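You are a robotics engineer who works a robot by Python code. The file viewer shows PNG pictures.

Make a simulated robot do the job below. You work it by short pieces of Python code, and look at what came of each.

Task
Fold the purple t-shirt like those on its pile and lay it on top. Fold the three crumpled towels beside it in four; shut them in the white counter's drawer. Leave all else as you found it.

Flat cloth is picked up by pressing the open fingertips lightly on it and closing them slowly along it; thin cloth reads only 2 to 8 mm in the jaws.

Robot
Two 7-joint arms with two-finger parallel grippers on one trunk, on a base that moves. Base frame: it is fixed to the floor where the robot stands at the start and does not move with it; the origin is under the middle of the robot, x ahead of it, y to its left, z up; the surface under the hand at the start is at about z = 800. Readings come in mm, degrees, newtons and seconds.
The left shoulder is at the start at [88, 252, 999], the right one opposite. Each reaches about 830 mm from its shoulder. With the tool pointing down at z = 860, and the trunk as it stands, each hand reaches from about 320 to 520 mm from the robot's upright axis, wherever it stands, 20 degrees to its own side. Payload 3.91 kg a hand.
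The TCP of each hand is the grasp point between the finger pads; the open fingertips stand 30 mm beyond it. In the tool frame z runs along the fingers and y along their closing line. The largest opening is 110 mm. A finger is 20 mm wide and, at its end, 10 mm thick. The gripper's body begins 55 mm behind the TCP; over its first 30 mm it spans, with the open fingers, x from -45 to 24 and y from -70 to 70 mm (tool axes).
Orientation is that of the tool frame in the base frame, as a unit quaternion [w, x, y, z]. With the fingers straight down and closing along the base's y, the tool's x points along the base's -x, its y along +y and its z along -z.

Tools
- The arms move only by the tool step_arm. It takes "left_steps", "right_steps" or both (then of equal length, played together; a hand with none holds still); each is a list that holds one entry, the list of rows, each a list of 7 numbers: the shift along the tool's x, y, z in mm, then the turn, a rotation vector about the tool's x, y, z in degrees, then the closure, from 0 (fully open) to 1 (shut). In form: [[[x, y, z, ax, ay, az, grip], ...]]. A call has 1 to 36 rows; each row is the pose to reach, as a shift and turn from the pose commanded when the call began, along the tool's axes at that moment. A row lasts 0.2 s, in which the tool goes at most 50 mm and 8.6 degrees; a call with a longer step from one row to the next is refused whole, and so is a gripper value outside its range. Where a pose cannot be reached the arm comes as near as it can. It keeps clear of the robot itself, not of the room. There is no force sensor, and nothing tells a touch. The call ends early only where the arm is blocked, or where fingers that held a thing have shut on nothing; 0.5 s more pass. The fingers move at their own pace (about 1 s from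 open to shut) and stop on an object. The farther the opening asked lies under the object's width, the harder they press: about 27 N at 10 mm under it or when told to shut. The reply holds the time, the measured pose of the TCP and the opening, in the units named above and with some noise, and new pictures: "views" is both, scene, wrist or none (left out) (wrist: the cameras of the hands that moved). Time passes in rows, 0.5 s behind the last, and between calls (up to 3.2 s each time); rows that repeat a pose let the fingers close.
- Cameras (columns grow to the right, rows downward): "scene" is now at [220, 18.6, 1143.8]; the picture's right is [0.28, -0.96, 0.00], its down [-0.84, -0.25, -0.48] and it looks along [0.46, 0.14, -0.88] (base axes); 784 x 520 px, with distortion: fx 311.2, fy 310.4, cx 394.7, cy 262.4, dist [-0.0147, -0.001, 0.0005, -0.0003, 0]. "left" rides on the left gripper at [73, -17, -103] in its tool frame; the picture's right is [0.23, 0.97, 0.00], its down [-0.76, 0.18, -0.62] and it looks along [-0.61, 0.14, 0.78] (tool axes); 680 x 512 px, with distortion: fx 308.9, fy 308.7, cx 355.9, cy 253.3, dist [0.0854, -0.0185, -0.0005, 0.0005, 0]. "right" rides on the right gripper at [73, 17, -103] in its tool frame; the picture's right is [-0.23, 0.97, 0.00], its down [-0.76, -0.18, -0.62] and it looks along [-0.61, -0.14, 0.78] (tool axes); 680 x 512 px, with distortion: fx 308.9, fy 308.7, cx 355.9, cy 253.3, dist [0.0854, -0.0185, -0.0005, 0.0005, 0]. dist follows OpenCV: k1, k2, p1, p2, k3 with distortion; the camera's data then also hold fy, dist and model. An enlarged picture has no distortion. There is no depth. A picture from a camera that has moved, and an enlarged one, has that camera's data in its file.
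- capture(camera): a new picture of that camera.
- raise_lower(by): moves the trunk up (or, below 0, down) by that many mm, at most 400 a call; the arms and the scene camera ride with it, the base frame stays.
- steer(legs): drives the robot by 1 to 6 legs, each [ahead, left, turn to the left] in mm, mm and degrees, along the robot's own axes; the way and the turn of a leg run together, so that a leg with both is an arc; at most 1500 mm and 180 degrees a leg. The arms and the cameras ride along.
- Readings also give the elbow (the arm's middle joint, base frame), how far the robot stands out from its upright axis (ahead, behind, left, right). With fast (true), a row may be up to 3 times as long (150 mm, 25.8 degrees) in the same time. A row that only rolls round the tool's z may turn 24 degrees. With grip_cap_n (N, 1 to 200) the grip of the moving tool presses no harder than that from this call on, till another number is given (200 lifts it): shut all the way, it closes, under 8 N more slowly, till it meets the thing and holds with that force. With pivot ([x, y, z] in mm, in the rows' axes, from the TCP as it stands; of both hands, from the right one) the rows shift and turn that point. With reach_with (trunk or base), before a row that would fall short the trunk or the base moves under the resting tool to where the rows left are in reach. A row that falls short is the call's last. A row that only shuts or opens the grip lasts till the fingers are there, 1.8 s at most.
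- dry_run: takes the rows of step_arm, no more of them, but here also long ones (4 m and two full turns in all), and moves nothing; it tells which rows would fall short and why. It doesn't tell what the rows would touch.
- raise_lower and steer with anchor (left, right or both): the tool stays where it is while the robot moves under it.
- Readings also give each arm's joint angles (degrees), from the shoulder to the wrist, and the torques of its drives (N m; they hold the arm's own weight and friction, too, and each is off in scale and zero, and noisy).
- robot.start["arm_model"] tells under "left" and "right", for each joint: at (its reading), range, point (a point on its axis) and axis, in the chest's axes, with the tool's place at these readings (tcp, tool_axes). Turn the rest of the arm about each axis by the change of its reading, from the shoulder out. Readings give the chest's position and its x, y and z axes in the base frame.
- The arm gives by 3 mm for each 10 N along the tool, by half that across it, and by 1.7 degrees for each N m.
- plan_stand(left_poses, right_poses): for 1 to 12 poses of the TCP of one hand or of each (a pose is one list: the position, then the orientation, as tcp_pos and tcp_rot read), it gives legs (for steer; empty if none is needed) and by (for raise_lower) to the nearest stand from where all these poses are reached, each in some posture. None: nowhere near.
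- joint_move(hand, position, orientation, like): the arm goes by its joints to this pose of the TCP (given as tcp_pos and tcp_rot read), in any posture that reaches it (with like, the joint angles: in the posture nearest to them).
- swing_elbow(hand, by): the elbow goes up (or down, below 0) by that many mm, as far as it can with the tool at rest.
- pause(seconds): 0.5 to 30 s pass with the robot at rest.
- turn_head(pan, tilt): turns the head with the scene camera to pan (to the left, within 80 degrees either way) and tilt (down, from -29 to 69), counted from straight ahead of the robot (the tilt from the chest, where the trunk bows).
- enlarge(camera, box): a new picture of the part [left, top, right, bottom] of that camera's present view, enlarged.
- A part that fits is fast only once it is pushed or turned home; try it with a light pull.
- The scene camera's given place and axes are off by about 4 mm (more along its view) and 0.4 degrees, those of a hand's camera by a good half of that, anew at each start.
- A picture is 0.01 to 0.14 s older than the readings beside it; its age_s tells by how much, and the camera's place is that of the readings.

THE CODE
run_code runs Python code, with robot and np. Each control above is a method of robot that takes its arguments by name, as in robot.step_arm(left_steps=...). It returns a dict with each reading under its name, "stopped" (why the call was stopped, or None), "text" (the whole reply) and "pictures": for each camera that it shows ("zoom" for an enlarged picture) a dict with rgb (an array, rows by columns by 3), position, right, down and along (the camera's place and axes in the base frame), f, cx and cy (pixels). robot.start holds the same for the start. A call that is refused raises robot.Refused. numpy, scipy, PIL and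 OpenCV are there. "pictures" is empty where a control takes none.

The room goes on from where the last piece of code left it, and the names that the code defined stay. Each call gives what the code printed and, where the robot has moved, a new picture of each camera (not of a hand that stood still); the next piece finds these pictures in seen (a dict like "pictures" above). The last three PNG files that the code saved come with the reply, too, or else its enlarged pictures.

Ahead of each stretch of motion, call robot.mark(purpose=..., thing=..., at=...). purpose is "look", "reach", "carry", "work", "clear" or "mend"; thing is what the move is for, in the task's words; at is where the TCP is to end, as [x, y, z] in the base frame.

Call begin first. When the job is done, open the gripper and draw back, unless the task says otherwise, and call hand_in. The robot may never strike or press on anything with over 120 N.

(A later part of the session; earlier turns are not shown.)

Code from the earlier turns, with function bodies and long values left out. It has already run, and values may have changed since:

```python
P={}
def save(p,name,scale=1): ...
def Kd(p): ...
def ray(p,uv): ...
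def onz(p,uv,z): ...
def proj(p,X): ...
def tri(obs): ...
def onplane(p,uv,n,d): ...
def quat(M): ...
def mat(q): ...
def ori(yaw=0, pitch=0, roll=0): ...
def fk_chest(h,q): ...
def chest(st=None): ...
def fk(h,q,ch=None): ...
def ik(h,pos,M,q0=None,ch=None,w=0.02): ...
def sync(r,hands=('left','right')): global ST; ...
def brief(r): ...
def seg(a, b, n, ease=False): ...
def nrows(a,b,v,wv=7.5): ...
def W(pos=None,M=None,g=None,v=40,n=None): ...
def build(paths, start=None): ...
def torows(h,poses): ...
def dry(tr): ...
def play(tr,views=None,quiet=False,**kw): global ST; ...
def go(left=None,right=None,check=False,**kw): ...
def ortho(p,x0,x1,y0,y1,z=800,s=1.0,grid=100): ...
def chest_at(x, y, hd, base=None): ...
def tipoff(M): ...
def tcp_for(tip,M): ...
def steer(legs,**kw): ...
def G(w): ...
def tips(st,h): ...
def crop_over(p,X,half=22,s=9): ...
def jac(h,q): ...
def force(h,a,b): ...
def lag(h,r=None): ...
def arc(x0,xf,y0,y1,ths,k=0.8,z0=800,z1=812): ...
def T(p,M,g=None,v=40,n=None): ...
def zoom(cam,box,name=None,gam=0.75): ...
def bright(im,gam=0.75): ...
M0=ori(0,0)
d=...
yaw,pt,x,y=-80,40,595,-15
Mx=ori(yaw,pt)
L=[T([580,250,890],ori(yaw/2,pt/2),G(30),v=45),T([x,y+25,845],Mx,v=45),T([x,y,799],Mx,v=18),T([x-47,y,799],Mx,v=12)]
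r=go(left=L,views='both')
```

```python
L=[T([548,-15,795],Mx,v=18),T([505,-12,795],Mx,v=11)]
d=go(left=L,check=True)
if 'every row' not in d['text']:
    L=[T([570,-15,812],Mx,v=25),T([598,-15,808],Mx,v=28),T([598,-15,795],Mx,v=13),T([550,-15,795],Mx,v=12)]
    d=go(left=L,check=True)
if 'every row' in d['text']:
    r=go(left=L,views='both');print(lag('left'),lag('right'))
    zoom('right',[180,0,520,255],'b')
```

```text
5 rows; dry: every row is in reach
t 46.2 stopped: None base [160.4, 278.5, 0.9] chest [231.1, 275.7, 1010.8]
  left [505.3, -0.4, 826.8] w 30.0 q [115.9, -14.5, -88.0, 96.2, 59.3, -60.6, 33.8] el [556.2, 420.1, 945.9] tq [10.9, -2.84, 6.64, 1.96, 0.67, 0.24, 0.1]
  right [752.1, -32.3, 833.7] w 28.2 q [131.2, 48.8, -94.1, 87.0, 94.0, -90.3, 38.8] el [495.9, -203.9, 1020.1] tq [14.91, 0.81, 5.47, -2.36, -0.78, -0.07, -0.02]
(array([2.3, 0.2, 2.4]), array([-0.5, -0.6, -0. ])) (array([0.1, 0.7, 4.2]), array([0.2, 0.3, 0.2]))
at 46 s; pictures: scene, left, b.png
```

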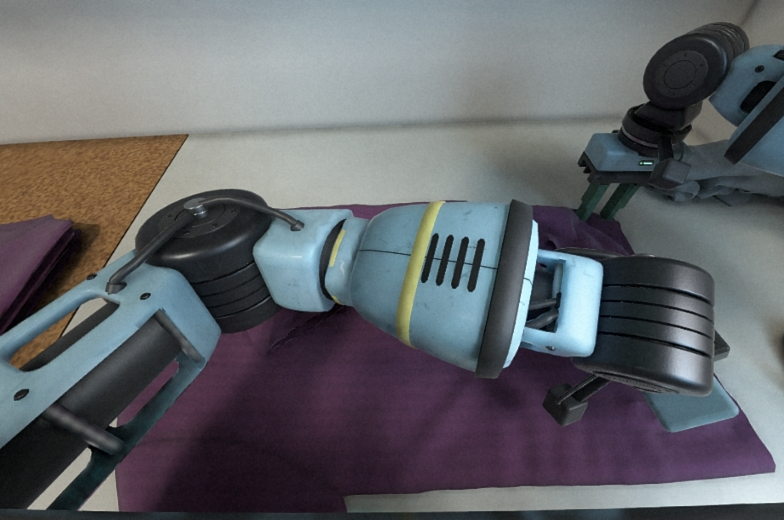

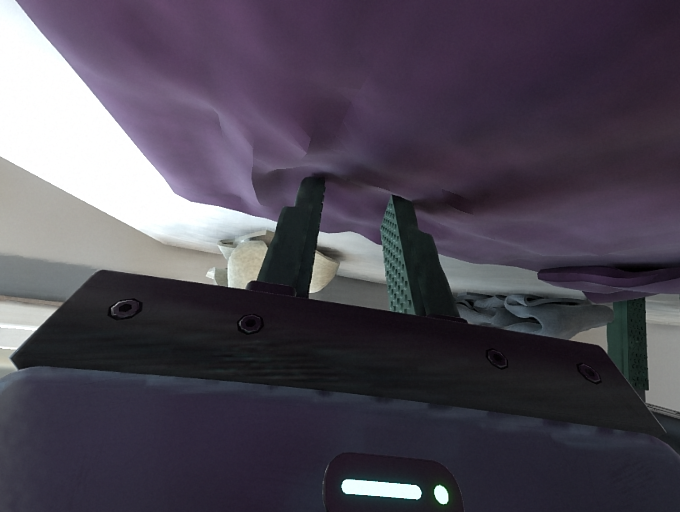

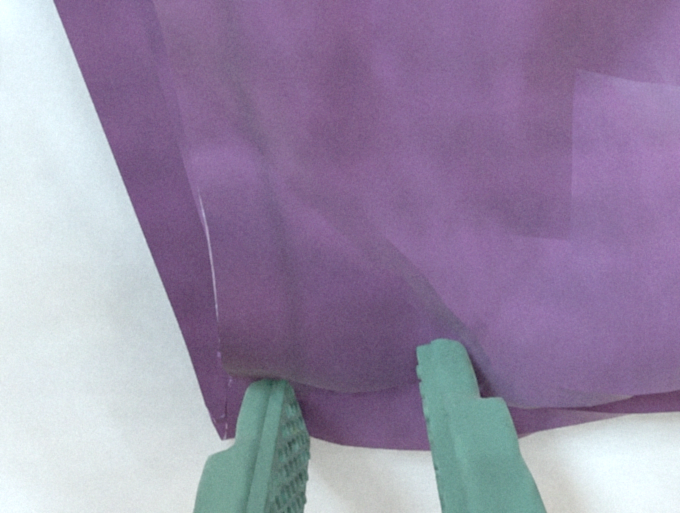

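```python
robot.mark(purpose='reach',thing='purple t-shirt, near side',at=[350,430,900])
L=[T([520,0,850],Mx,v=40),T([570,220,880],ori(-40,20),G(50),v=45),T([515,430,870],M0,v=45)]
Rr=[T([750,-33,850],M0,v=40),T([670,-45,870],M0,G(50)),T([590,-50,870],M0)]
d=go(left=L,right=Rr,check=True)
if 'every row' in d['text']:
    r=go(left=L,right=Rr)
    r=steer([[-165,0,0]]);P['s11']=r['pictures']['scene']
    save(bright(ortho(P['s11'],200,900,-150,750,805,1.2,50),1),'a')
```

```text
14 rows; dry: every row is in reach
t 49.6 stopped: None base [160.4, 278.5, 0.9] chest [232.3, 275.0, 1010.0]
  left [515.3, 430.0, 898.8] w 49.7 q [131.4, 42.1, -76.2, 134.9, 105.5, -99.4, 93.7] el [506.0, 733.1, 1031.1] tq [13.41, -0.57, 6.84, -2.31, -0.12, -0.04, -0.06]
  right [590.6, -49.7, 899.9] w 50.2 q [139.8, 70.5, -88.7, 123.1, 102.1, -99.6, 54.3] el [392.1, -278.0, 1032.9] tq [12.61, -1.28, 8.12, -2.84, -0.16, -0.54, -0.05]
t 51.4 stopped: None base [0.7, 272.9, 0.7] chest [66.3, 272.6, 1010.1]
  left [350.2, 427.4, 899.6] w 49.7 q [131.4, 42.1, -76.2, 134.7, 105.5, -99.4, 93.5] el [341.1, 729.9, 1031.0] tq [12.78, -0.08, 6.97, -2.0, -0.14, 0.05, 0.02]
  right [424.9, -52.3, 900.0] w 50.2 q [139.8, 70.5, -88.7, 123.0, 102.1, -99.6, 54.3] el [226.0, -281.1, 1033.0] tq [12.57, -0.74, 7.61, -2.51, -0.19, -0.54, -0.03]
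at 51 s; pictures: scene, right, left, a.png
```

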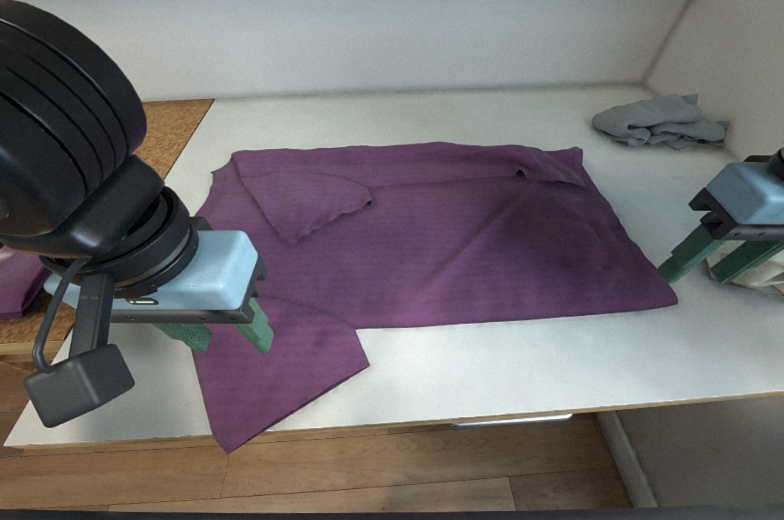

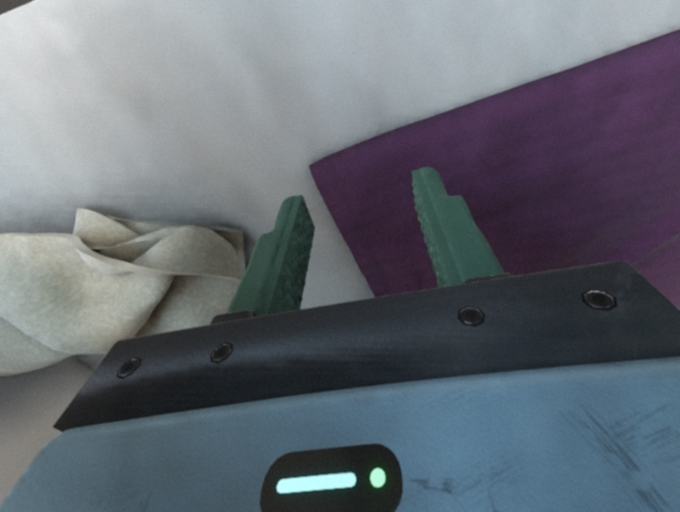

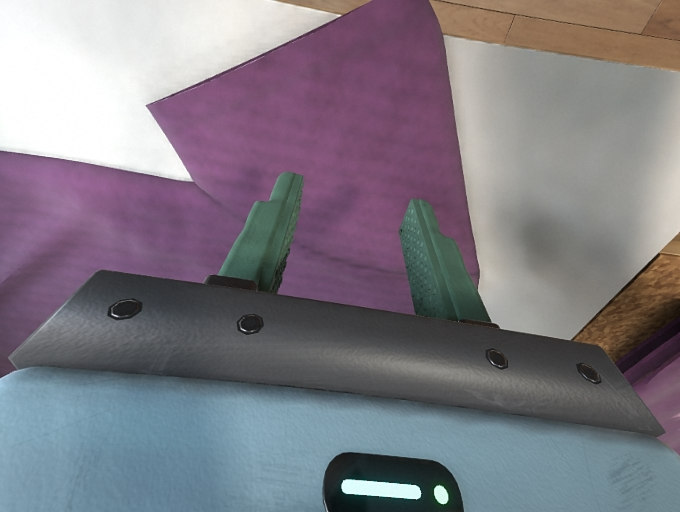

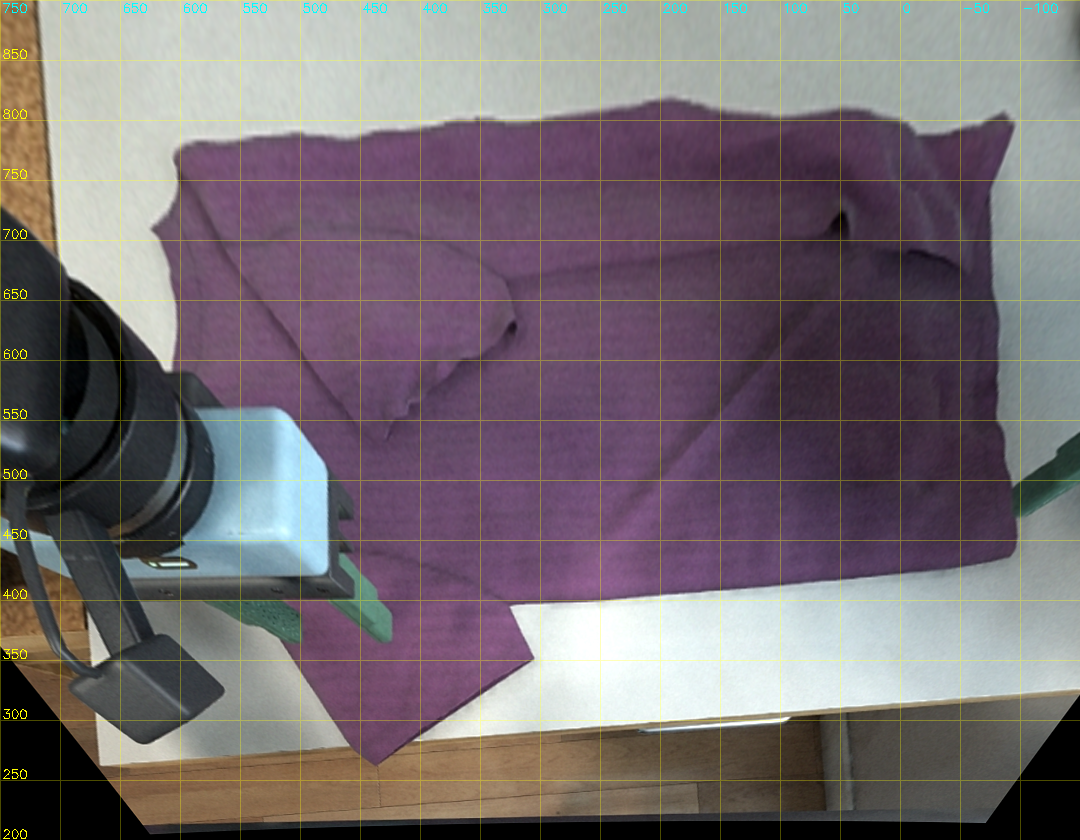

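```python
P['l11']=seen['left'];P['r11']=seen['right']
save(np.hstack([ortho(P['l11'],230,530,260,600,804,2.2,50),ortho(P['r11'],300,600,-200,140,804,2.2,50)]),'a')
print(tri([(P['r11'],(310,166)),(P['s11'],(678,302))]))
for pt in (0,-10,-20):
    Mx=ori(0,pt);print(pt);go(left=[T([300,420,840],Mx),T([300,420,798],Mx)],right=[T([440,-45,840],ori(0,25)),T([440,-45,798],ori(0,25))],check=True)
zoom('scene',[480,130,720,330],'b')
```

```text
(array([426. , -80.2, 818. ]), [4.6, 4.6])
0
6 rows; dry: left hand would fall short: row 4, 5, 6 (row 4: joint 4 at its end (1 is at the shoulder); short by 5.0 mm and 0.0 degrees; the last pose is in reach with the trunk moved by 100.0 mm; with reach_with the robot looks for a place from which the rows are in reach)
-10
6 rows; dry: every row is in reach
-20
6 rows; dry: every row is in reach
at 51 s; pictures: scene, a.png, b.png
```

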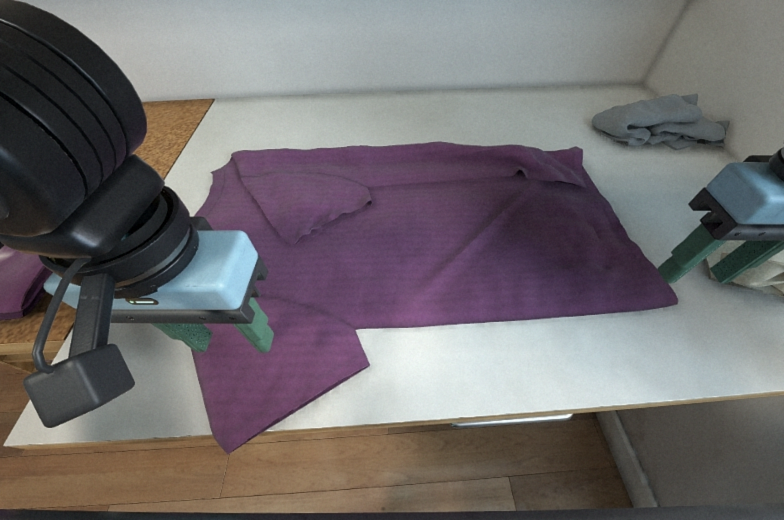

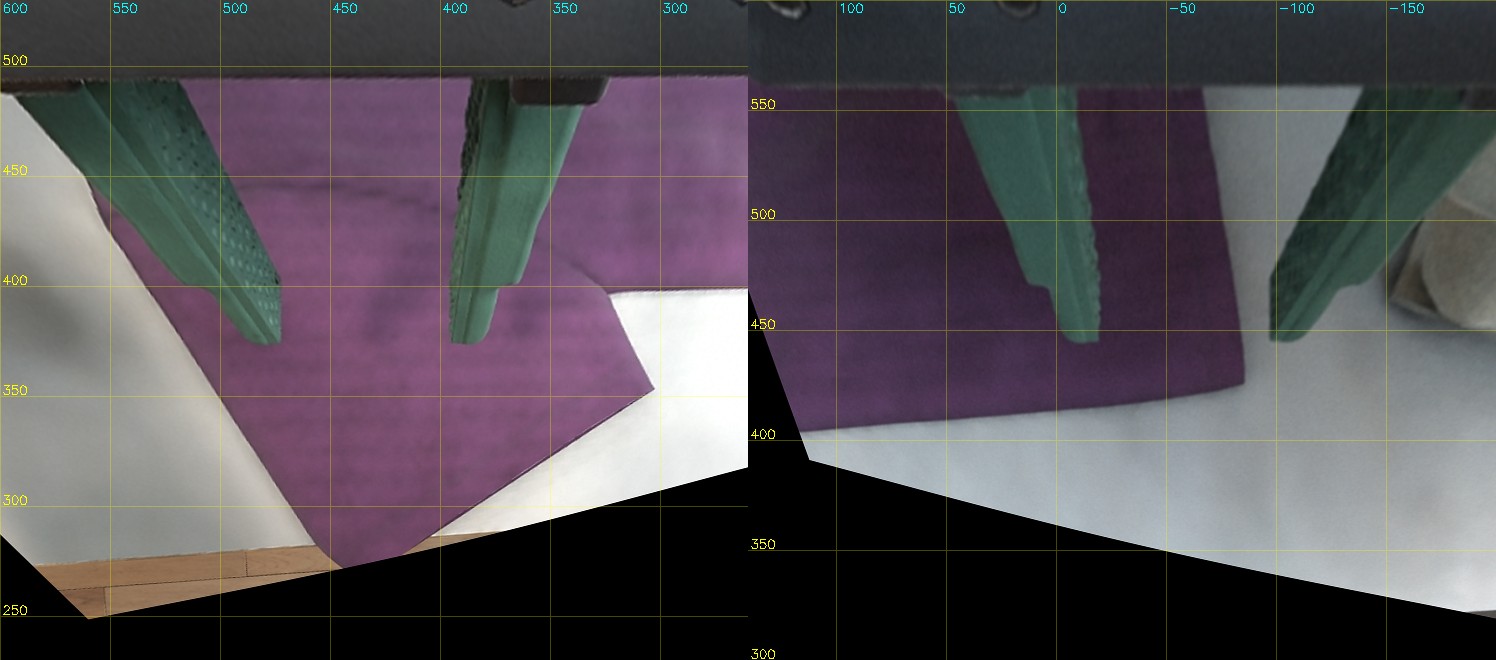

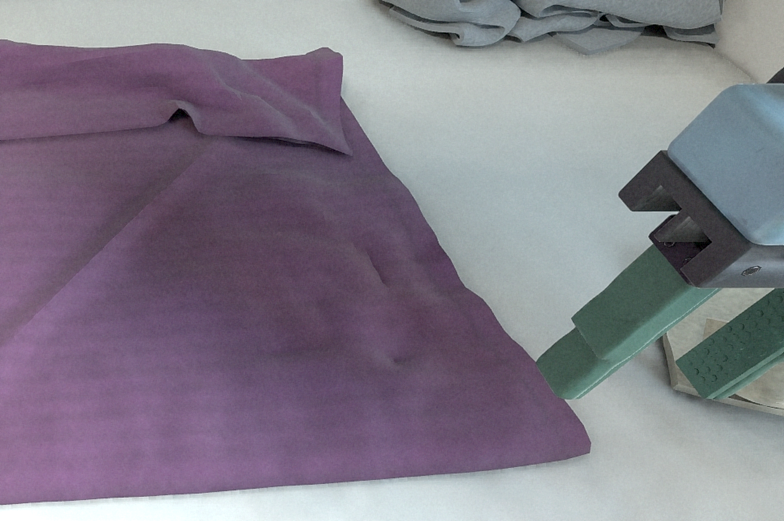

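```python
ML=ori(0,-10);MR=ori(0,42)
L=[T([305,421,840],ML,G(50),v=35),T([305,421,798],ML,v=16)]
Rr=[T([428,-45,840],MR,G(48),v=35),T([428,-45,798],MR,v=16)]
d=go(left=L,right=Rr,check=True)
if 'every row' in d['text']:
    r=go(left=L,right=Rr,views='wrist');print(lag('left'),lag('right'))
```

```text
9 rows; dry: right hand would fall short: row 5, 6, 7, 8, 9 (row 5: joint 4 at its end (1 is at the shoulder); short by 6.0 mm and 7.0 degrees; the last pose is in reach with the trunk moved by 100.0 mm; with reach_with the robot looks for a place from which the rows are in reach)
at 51 s; pictures: scene
```

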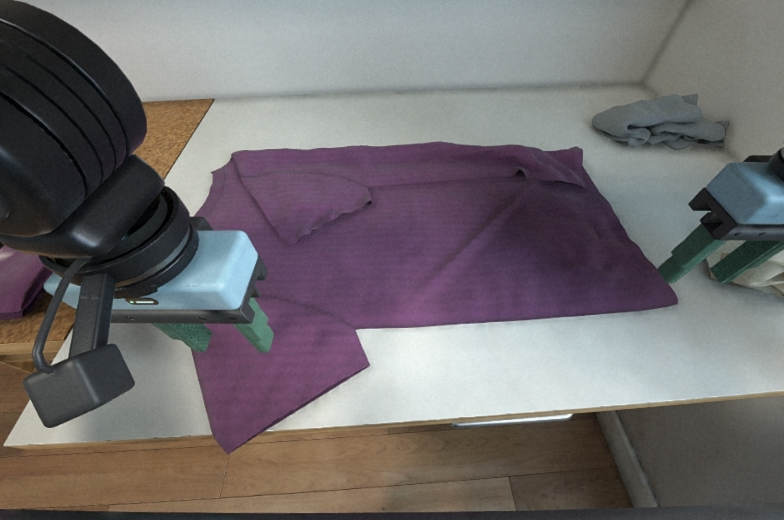

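```python
MR=ori(0,27)
L=[T([305,421,840],ML,G(50),v=35),T([305,421,798],ML,v=16)]
Rr=[T([428,-45,840],MR,G(48),v=35),T([428,-45,798],MR,v=16)]
def nearfold():
    Lf=[];Rf=[];ths=np.linspace(0,180,15)[1:]
    for t in ths:
        a=np.radians(t);s=t/180
        xl=(305+643)/2-(643-305)/2*np.cos(a);zl=800+18*s+135*np.sin(a)
        xr=(428+548)/2-(548-428)/2*np.cos(a);zr=800+14*s+58*np.sin(a)
        Lf.append(T([xl,413,zl],ori(0,-10+5*s),v=45));Rf.append(T([xr,-27-8*s,zr],ori(0,27-72*s)))
    return Lf,Rf
Lf,Rf=nearfold()
d=go(left=L+Lf,right=Rr+Rf,check=True)
if 'every row' in d['text']:
    r=go(left=L,right=Rr,views='wrist');print(lag('left'),lag('right'))
```

```text
21 rows; dry: every row is in reach
t 53.1 stopped: None base [-2.1, 271.8, 0.9] chest [65.8, 272.6, 1010.2]
  left [299.7, 420.9, 831.4] w 49.7 q [122.0, 41.6, -81.6, 140.3, 102.5, -94.6, 98.6] el [343.9, 728.0, 985.0] tq [10.97, 0.01, 4.86, -0.9, -0.07, 0.16, 0.05]
  right [422.8, -44.2, 831.0] w 47.2 q [128.0, 81.8, -92.0, 143.4, 66.0, -77.6, 65.1] el [168.0, -303.0, 1000.1] tq [8.33, 1.61, 5.68, -0.75, -0.34, -0.47, -0.01]
(array([-0.7, -0.1,  2.1]), array([ 0. , -0.2,  0. ])) (array([-0.5,  0.8,  1.7]), array([ 0.1, -0.1,  0. ]))
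at 53 s; pictures: scene, right, left
```

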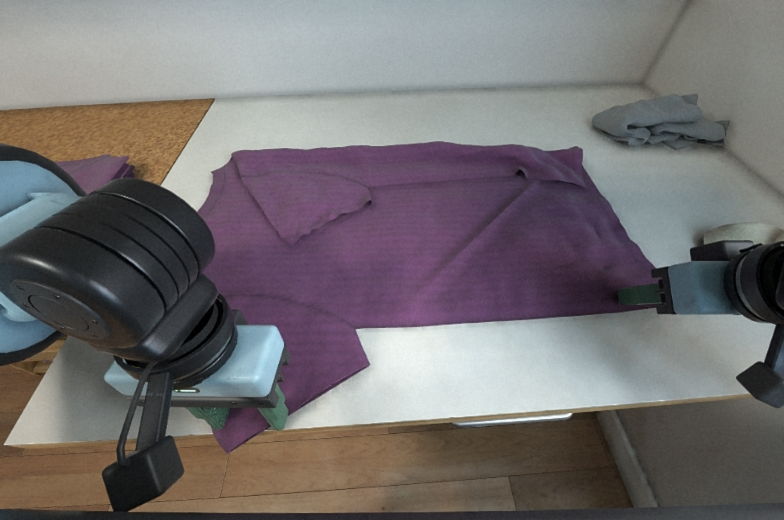

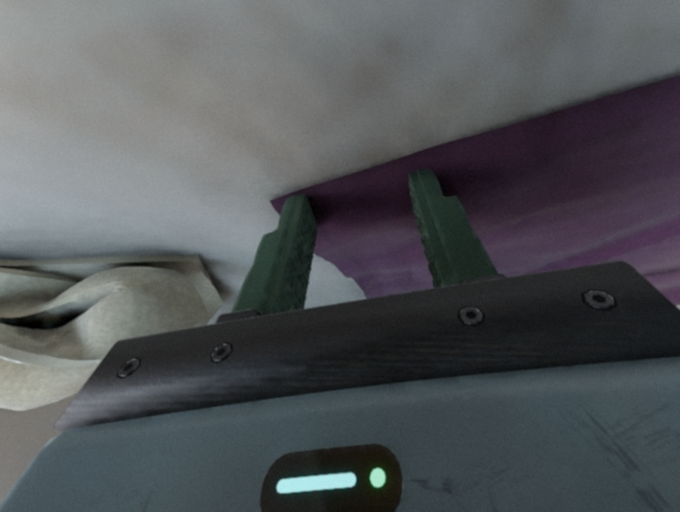

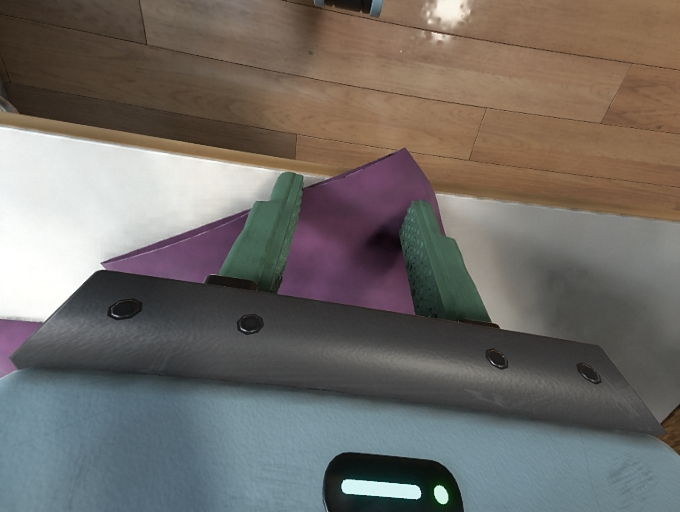

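```python
robot.mark(purpose='work',thing='purple t-shirt, fold near side in',at=[645,413,850])
r=go(left=[T([305,413,798],ML,1.0,n=7),W(n=2)],right=[T([428,-27,798],MR,1.0,n=7),W(n=2)])
if r['left_width']>2 and r['right_width']>2:
    r=go(left=Lf,right=Rf,views='both')
    save(bright(ortho(r['pictures']['scene'],200,900,-150,750,806,1.2,50),1),'a')
```

```text
t 54.9 stopped: None base [-2.0, 271.8, 0.9] chest [66.0, 272.7, 1010.0]
  left [300.3, 413.0, 831.4] w 3.8 q [122.1, 39.8, -81.7, 139.4, 102.6, -94.5, 99.7] el [351.0, 719.1, 984.9] tq [11.27, -0.23, 5.0, -0.85, -0.12, 0.41, -0.02]
  right [424.1, -27.8, 830.7] w 2.9 q [127.5, 78.4, -91.5, 144.0, 65.1, -79.3, 69.1] el [187.1, -297.9, 999.9] tq [8.63, 0.8, 5.36, -1.11, 0.07, -0.35, -0.05]
t 58.8 stopped: None base [-2.1, 271.7, 0.9] chest [66.4, 272.7, 1010.2]
  left [635.7, 413.8, 849.4] w 3.8 q [131.5, 16.8, -93.5, 59.7, 98.9, -94.8, 42.2] el [404.0, 596.9, 1029.0] tq [21.26, 0.61, 7.6, -0.98, 0.05, -0.07, -0.05]
  right [562.3, -35.3, 842.1] w 2.8 q [140.3, 21.1, -139.3, 45.8, 141.8, -115.3, 13.0] el [401.1, -76.0, 1056.1] tq [23.34, 1.11, 4.28, -5.52, -0.11, -1.24, 0.02]
at 59 s; pictures: scene, right, left, a.png
```

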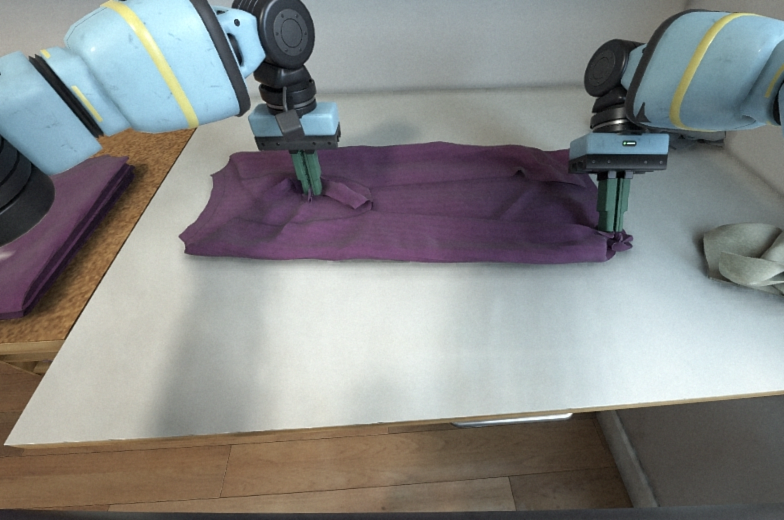

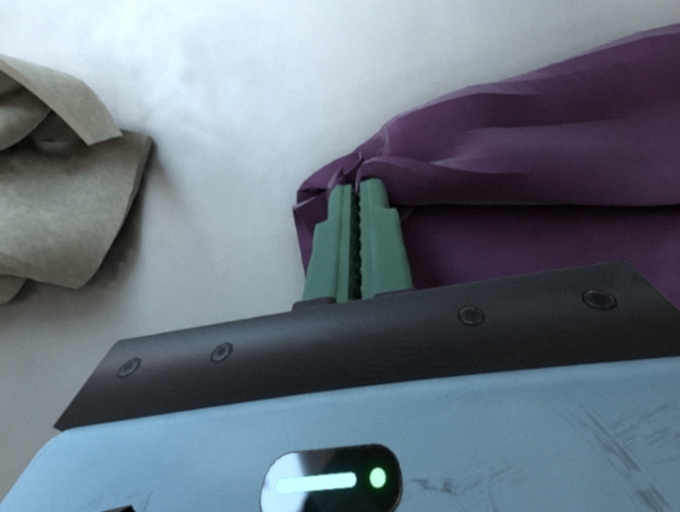

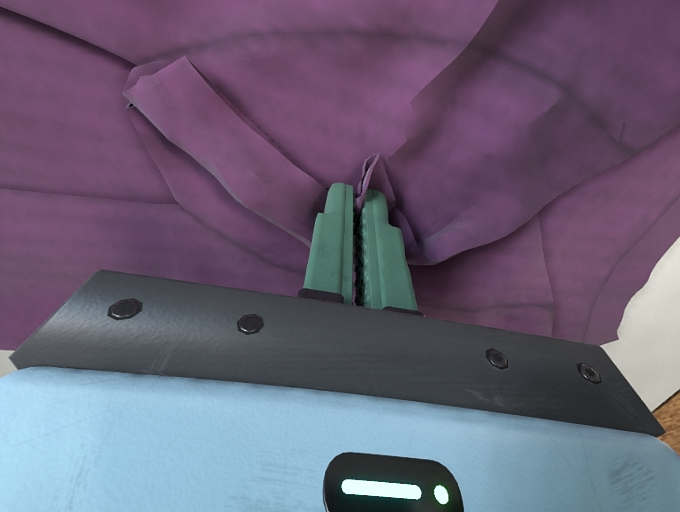

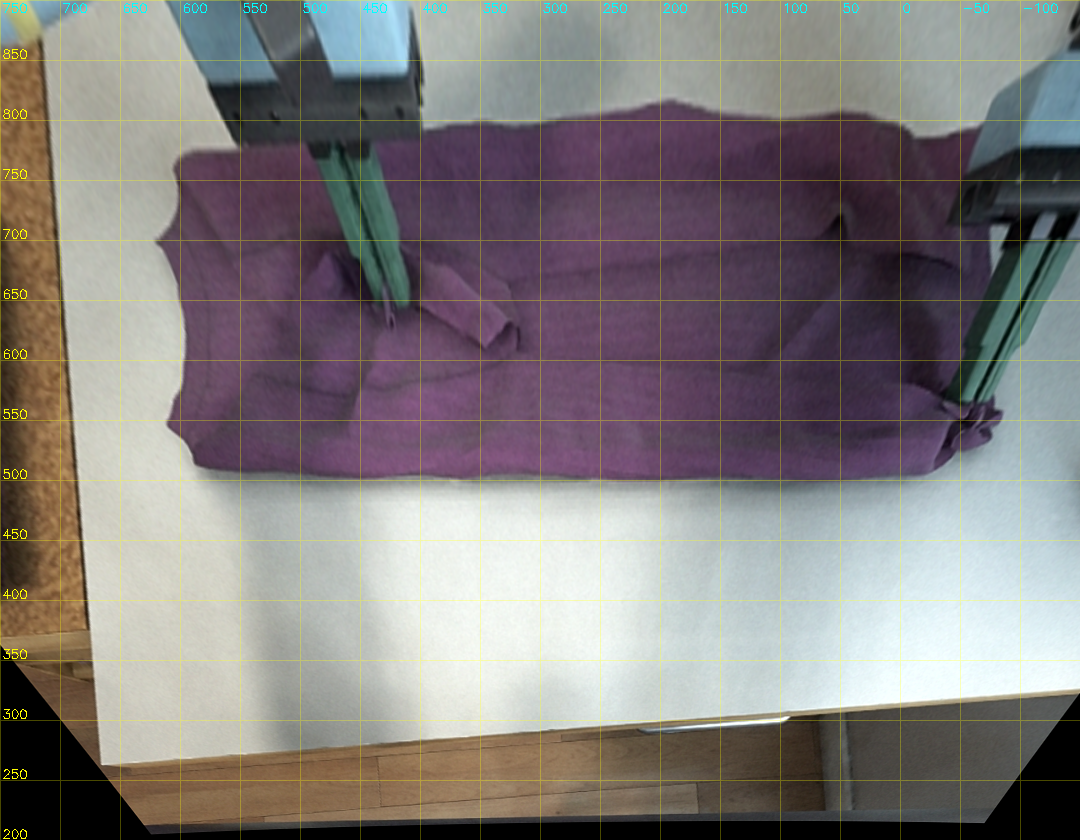

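```python
robot.mark(purpose='clear',thing='purple t-shirt, near side',at=[700,430,900])
L=[T([643,415,814],ori(0,0),G(26),n=3),T([690,422,813],ori(0,13),v=20),T([748,428,813],ori(0,27),v=20),T([730,440,880],ori(0,20),G(45))]
Rr=[T([550,-48,813],ori(0,-45),G(32),n=3),T([572,-62,813],ori(0,-35),v=20),T([590,-72,830],ori(0,-22),v=20),T([590,-70,890],ori(0,-5),G(45))]
d=go(left=L,right=Rr,check=True)
if 'every row' in d['text']:
    r=go(left=L,right=Rr,views='both')
    save(bright(ortho(r['pictures']['scene'],400,900,-150,750,810,1.4,50),1),'a');zoom('scene',[480,130,680,290],'b')
```

```text
12 rows; dry: every row is in reach
t 61.9 stopped: None base [-2.0, 271.8, 0.9] chest [66.6, 272.6, 1009.9]
  left [728.8, 441.5, 912.0] w 44.8 q [136.4, 16.9, -93.6, 53.7, 86.9, -79.4, 36.8] el [400.0, 598.0, 1057.0] tq [21.28, -0.41, 7.19, -1.3, -0.25, 0.35, -0.02]
  right [582.4, -69.4, 920.4] w 45.1 q [153.6, 46.1, -115.3, 79.2, 111.8, -93.6, 29.6] el [317.1, -196.9, 1104.0] tq [19.72, -1.72, 7.82, -3.37, -0.21, -0.54, 0.0]
at 62 s; pictures: scene, right, left, a.png, b.png
```

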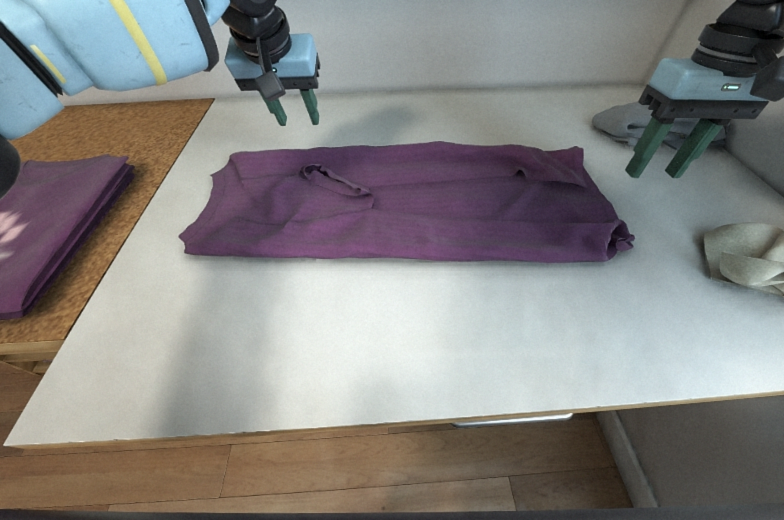

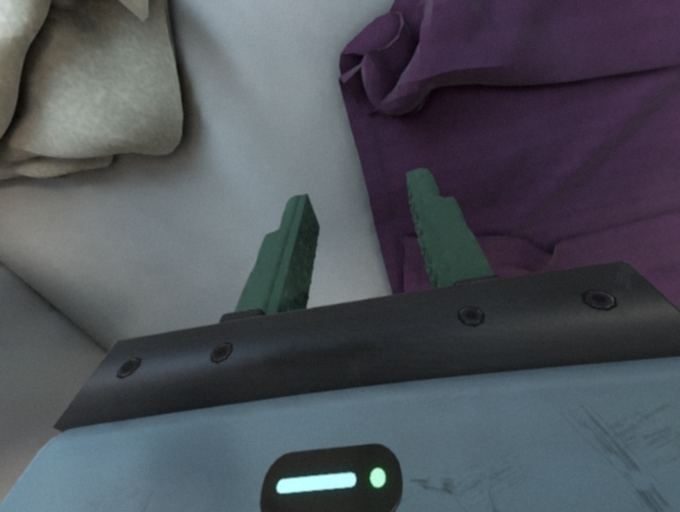

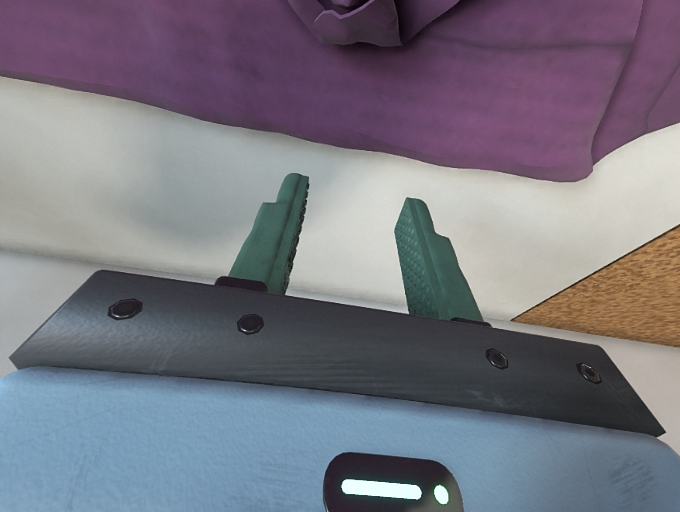

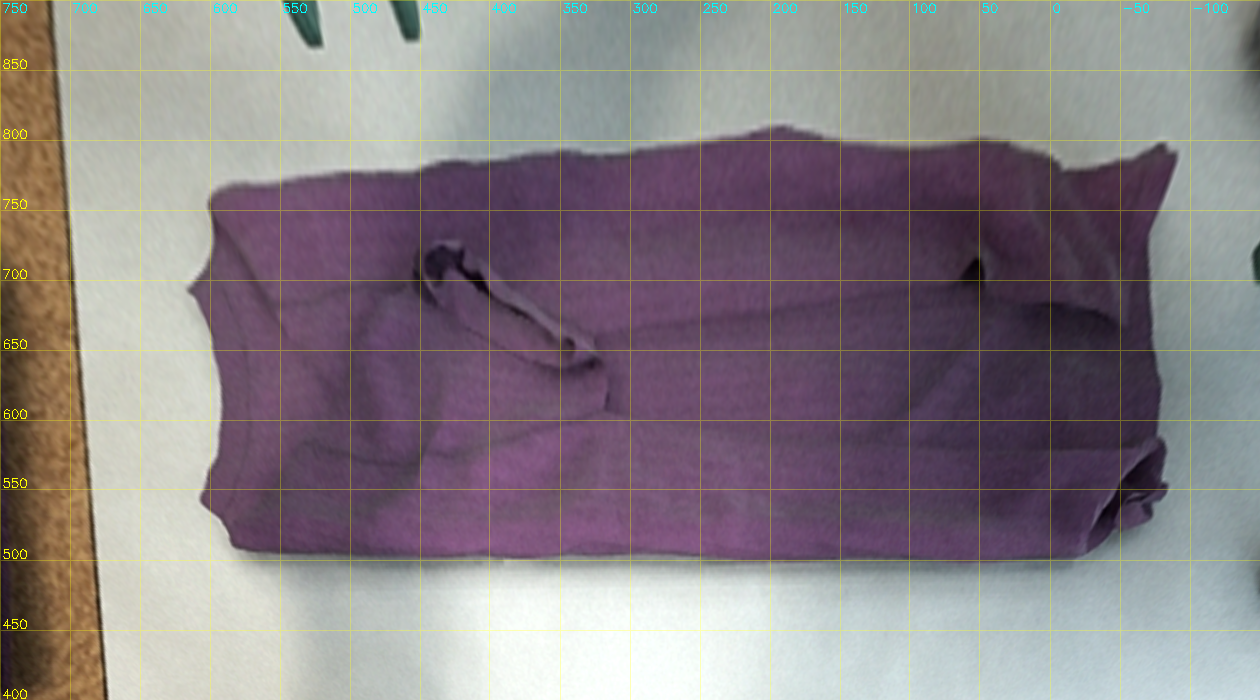

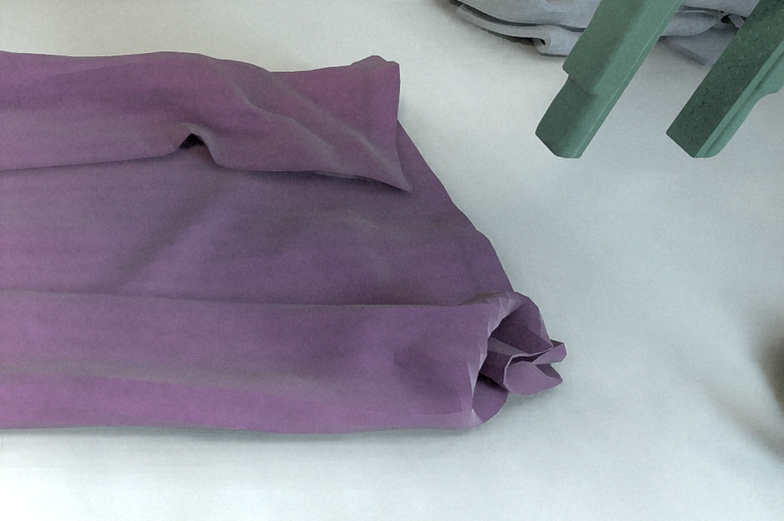

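```python
P['r12']=seen['right'];P['s12']=seen['scene'];P['l12']=seen['left']
za=zoom('right',[310,0,490,135],'a');zb=zoom('scene',[580,200,660,280],'b');zc=zoom('scene',[280,145,400,225],'c')
print(tri([(P['r12'],(385,114)),(P['s12'],(621,221))]),tri([(P['r12'],(340,82)),(P['s12'],(634,238))]))
```

```text
(array([553. , -47.8, 839.4]), [0.2, 0.2]) (array([534.5, -69.2, 822.9]), [1.1, 1.1])
at 62 s; pictures: a.png, b.png, c.png
```

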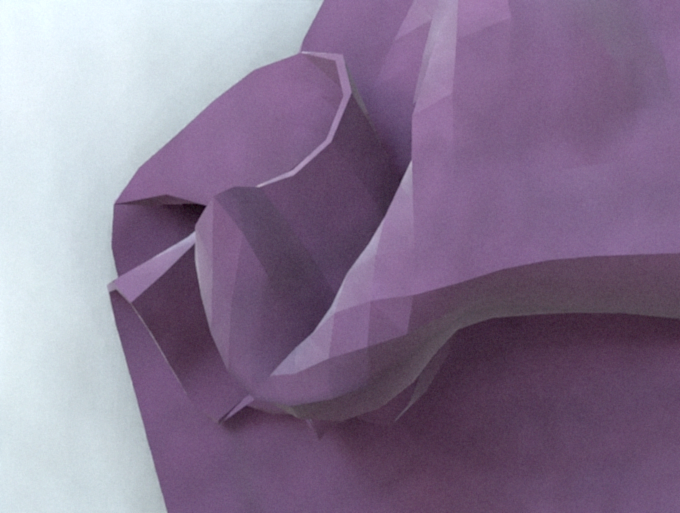

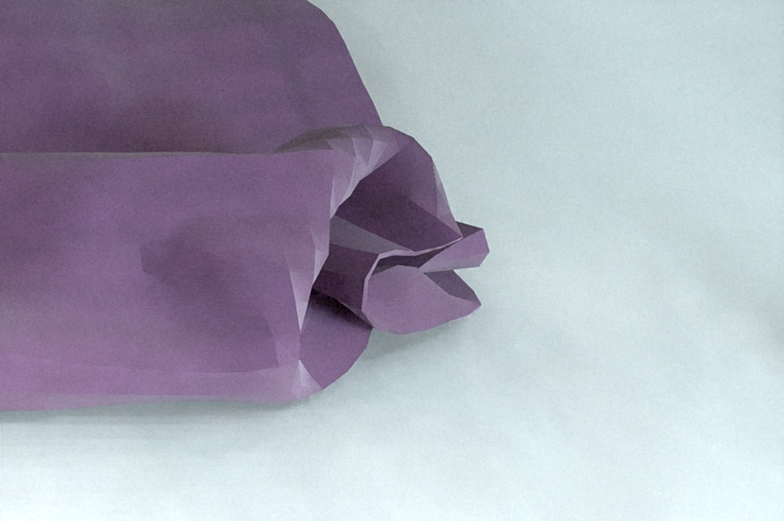

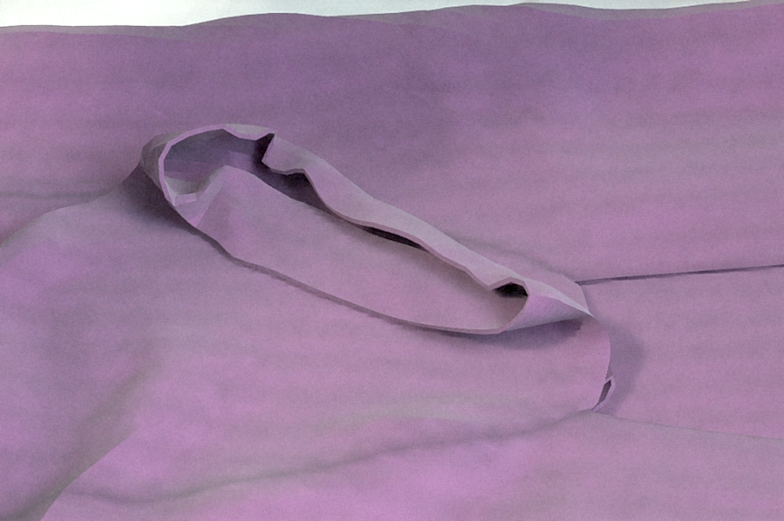

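```python
robot.mark(purpose='mend',thing='purple t-shirt, near hem corner',at=[588,-72,843])
Rr=[T([548,-57,850],M0,G(38),v=30),T([546,-57,815],M0,v=18),W(g=1.0,n=4),W(n=1),T([566,-64,822],M0,v=15),T([590,-73,813],M0,v=15)]
r=go(right=Rr)
r=go(right=[T([592,-73,813],M0,G(28),n=3),T([603,-76,835],M0,v=25),T([590,-50,890],M0,G(45))],views='both')
zoom('right',[260,0,520,195],'a');zoom('scene',[540,170,680,290],'b')
```

```text
t 70.7 stopped: None base [-2.0, 271.8, 0.9] chest [66.5, 272.8, 1009.9]
  left [728.8, 441.5, 912.0] w 44.8 q [136.4, 16.9, -93.6, 53.7, 86.8, -79.3, 36.8] el [400.0, 598.0, 1057.0] tq [21.89, 0.19, 7.13, -1.07, -0.23, 0.32, -0.06]
  right [590.0, -72.7, 843.1] w 3.0 q [145.7, 49.7, -114.4, 84.7, 103.8, -82.3, 32.2] el [315.9, -212.1, 1066.9] tq [18.42, -0.56, 8.05, -2.95, -0.5, -0.46, -0.03]
t 73.0 stopped: None base [-2.1, 271.8, 0.9] chest [66.6, 272.7, 1009.6]
  left [728.8, 441.4, 911.9] w 44.8 q [136.4, 16.9, -93.6, 53.7, 86.8, -79.3, 36.8] el [399.9, 598.0, 1056.1] tq [21.6, 0.15, 7.04, -1.18, -0.26, 0.37, 0.0]
  right [590.3, -50.1, 919.8] w 44.9 q [152.4, 46.2, -112.3, 82.5, 108.3, -90.1, 33.5] el [319.1, -197.0, 1100.0] tq [18.79, -1.95, 8.26, -3.71, -0.04, -0.67, -0.08]
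at 73 s; pictures: scene, right, a.png, b.png
```

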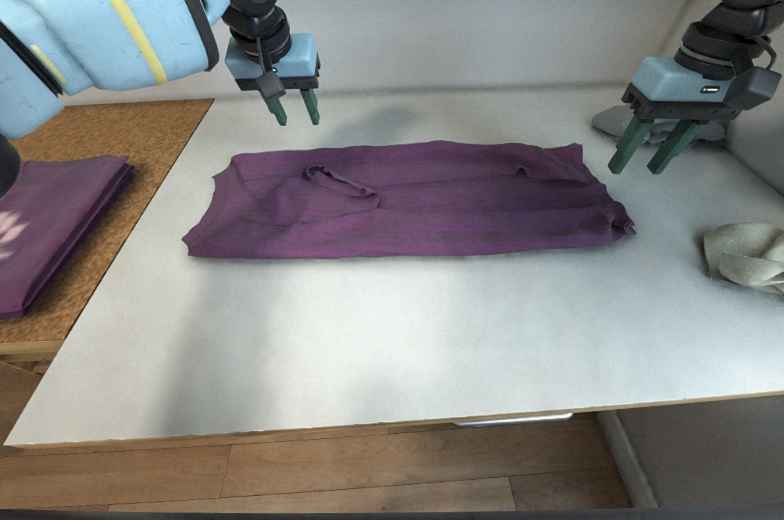

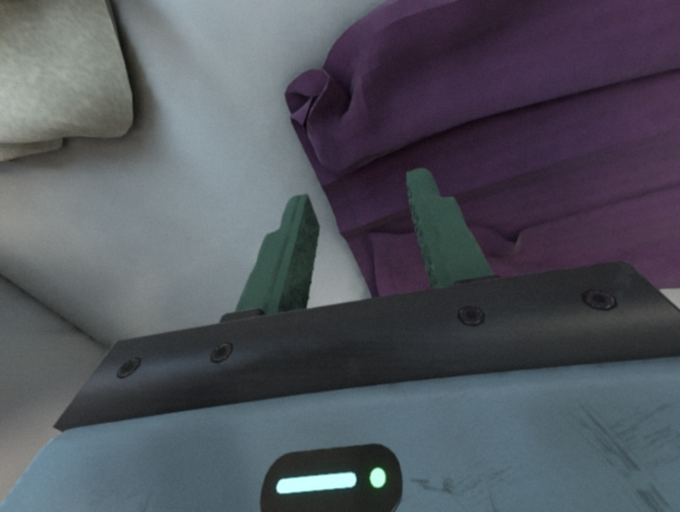

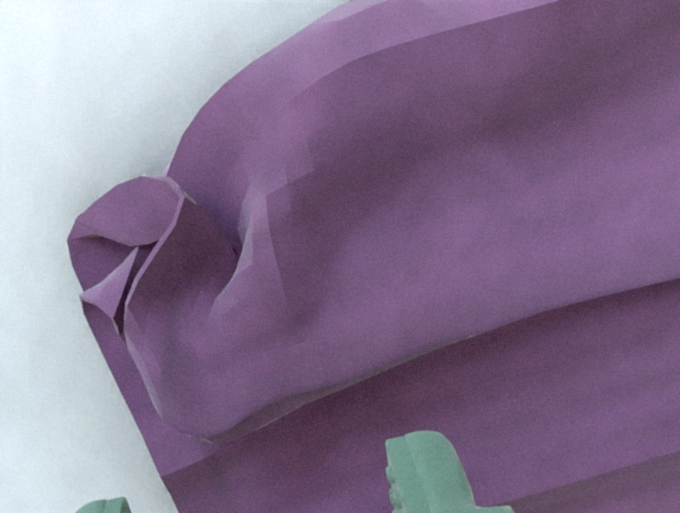

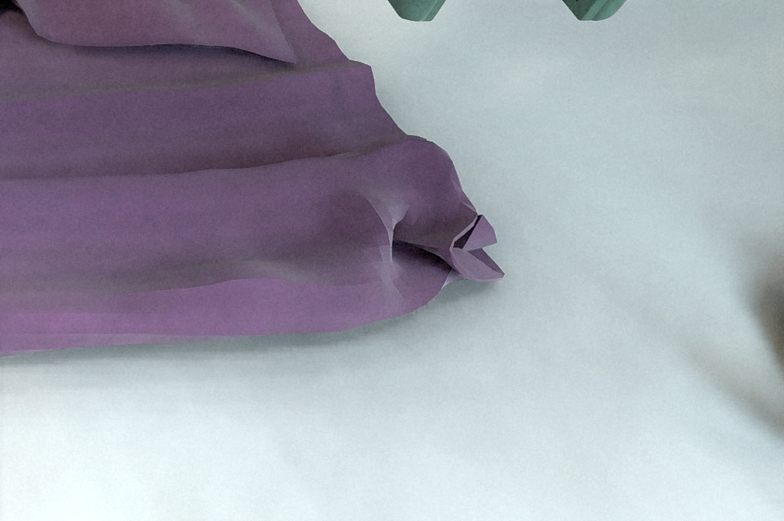

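```python
P['s13']=seen['scene']
save(bright(ortho(P['s13'],400,900,-150,750,810,1.4,50),1),'a');zoom('scene',[165,135,345,275],'b')
def rep(tag,h,tip,M,ch,q0=None):
    q,e,a=ik(h,tcp_for(tip,M),M,q0=q0,ch=ch);p,_,pts=fk(h,q,ch)
    print(tag,h,q.round(),'err',round(e),round(a),'elbow',pts[3].round());return q
for bx,by,hd in((100,480,0),(60,500,-10)):
    ch=chest_at(bx,by,hd)
    rep((bx,by,hd),'left',[755,585,805],ori(0,0),ch);rep((bx,by,hd),'right',[520,572,805],ori(0,0),ch)
    rep((bx,by,hd),'left',[755,585,805],ori(-90,0),ch);rep((bx,by,hd),'right',[520,572,805],ori(90,0),ch)
```

```text
(100, 480, 0) left [131.  13. -94.  58.  96. -90.  45.] err 0 0 elbow [ 515.  779. 1023.]
(100, 480, 0) right [ 147.   -3. -106.   94.  111.  -72.   91.] err 0 0 elbow [ 496.  276. 1108.]
(100, 480, 0) left [130.  13. -93.  58.  94. -91. -45.] err 0 0 elbow [ 515.  779. 1020.]
(100, 480, 0) right [ 140.   -2. -100.   94.  104.  -79.    3.] err 0 0 elbow [ 507.  268. 1077.]
(60, 500, -10) left [131.  24. -95.  59.  95. -90.  45.] err 0 0 elbow [ 517.  782. 1023.]
(60, 500, -10) right [ 144.  -13. -105.   77.  112.  -76.   75.] err 0 0 elbow [ 417.  288. 1088.]
(60, 500, -10) left [130.  24. -93.  59.  94. -91. -45.] err 0 0 elbow [ 517.  782. 1020.]
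(60, 500, -10) right [139. -12. -99.  77. 105. -81. -13.] err 0 0 elbow [ 424.  281. 1064.]
at 73 s; pictures: a.png, b.png
```

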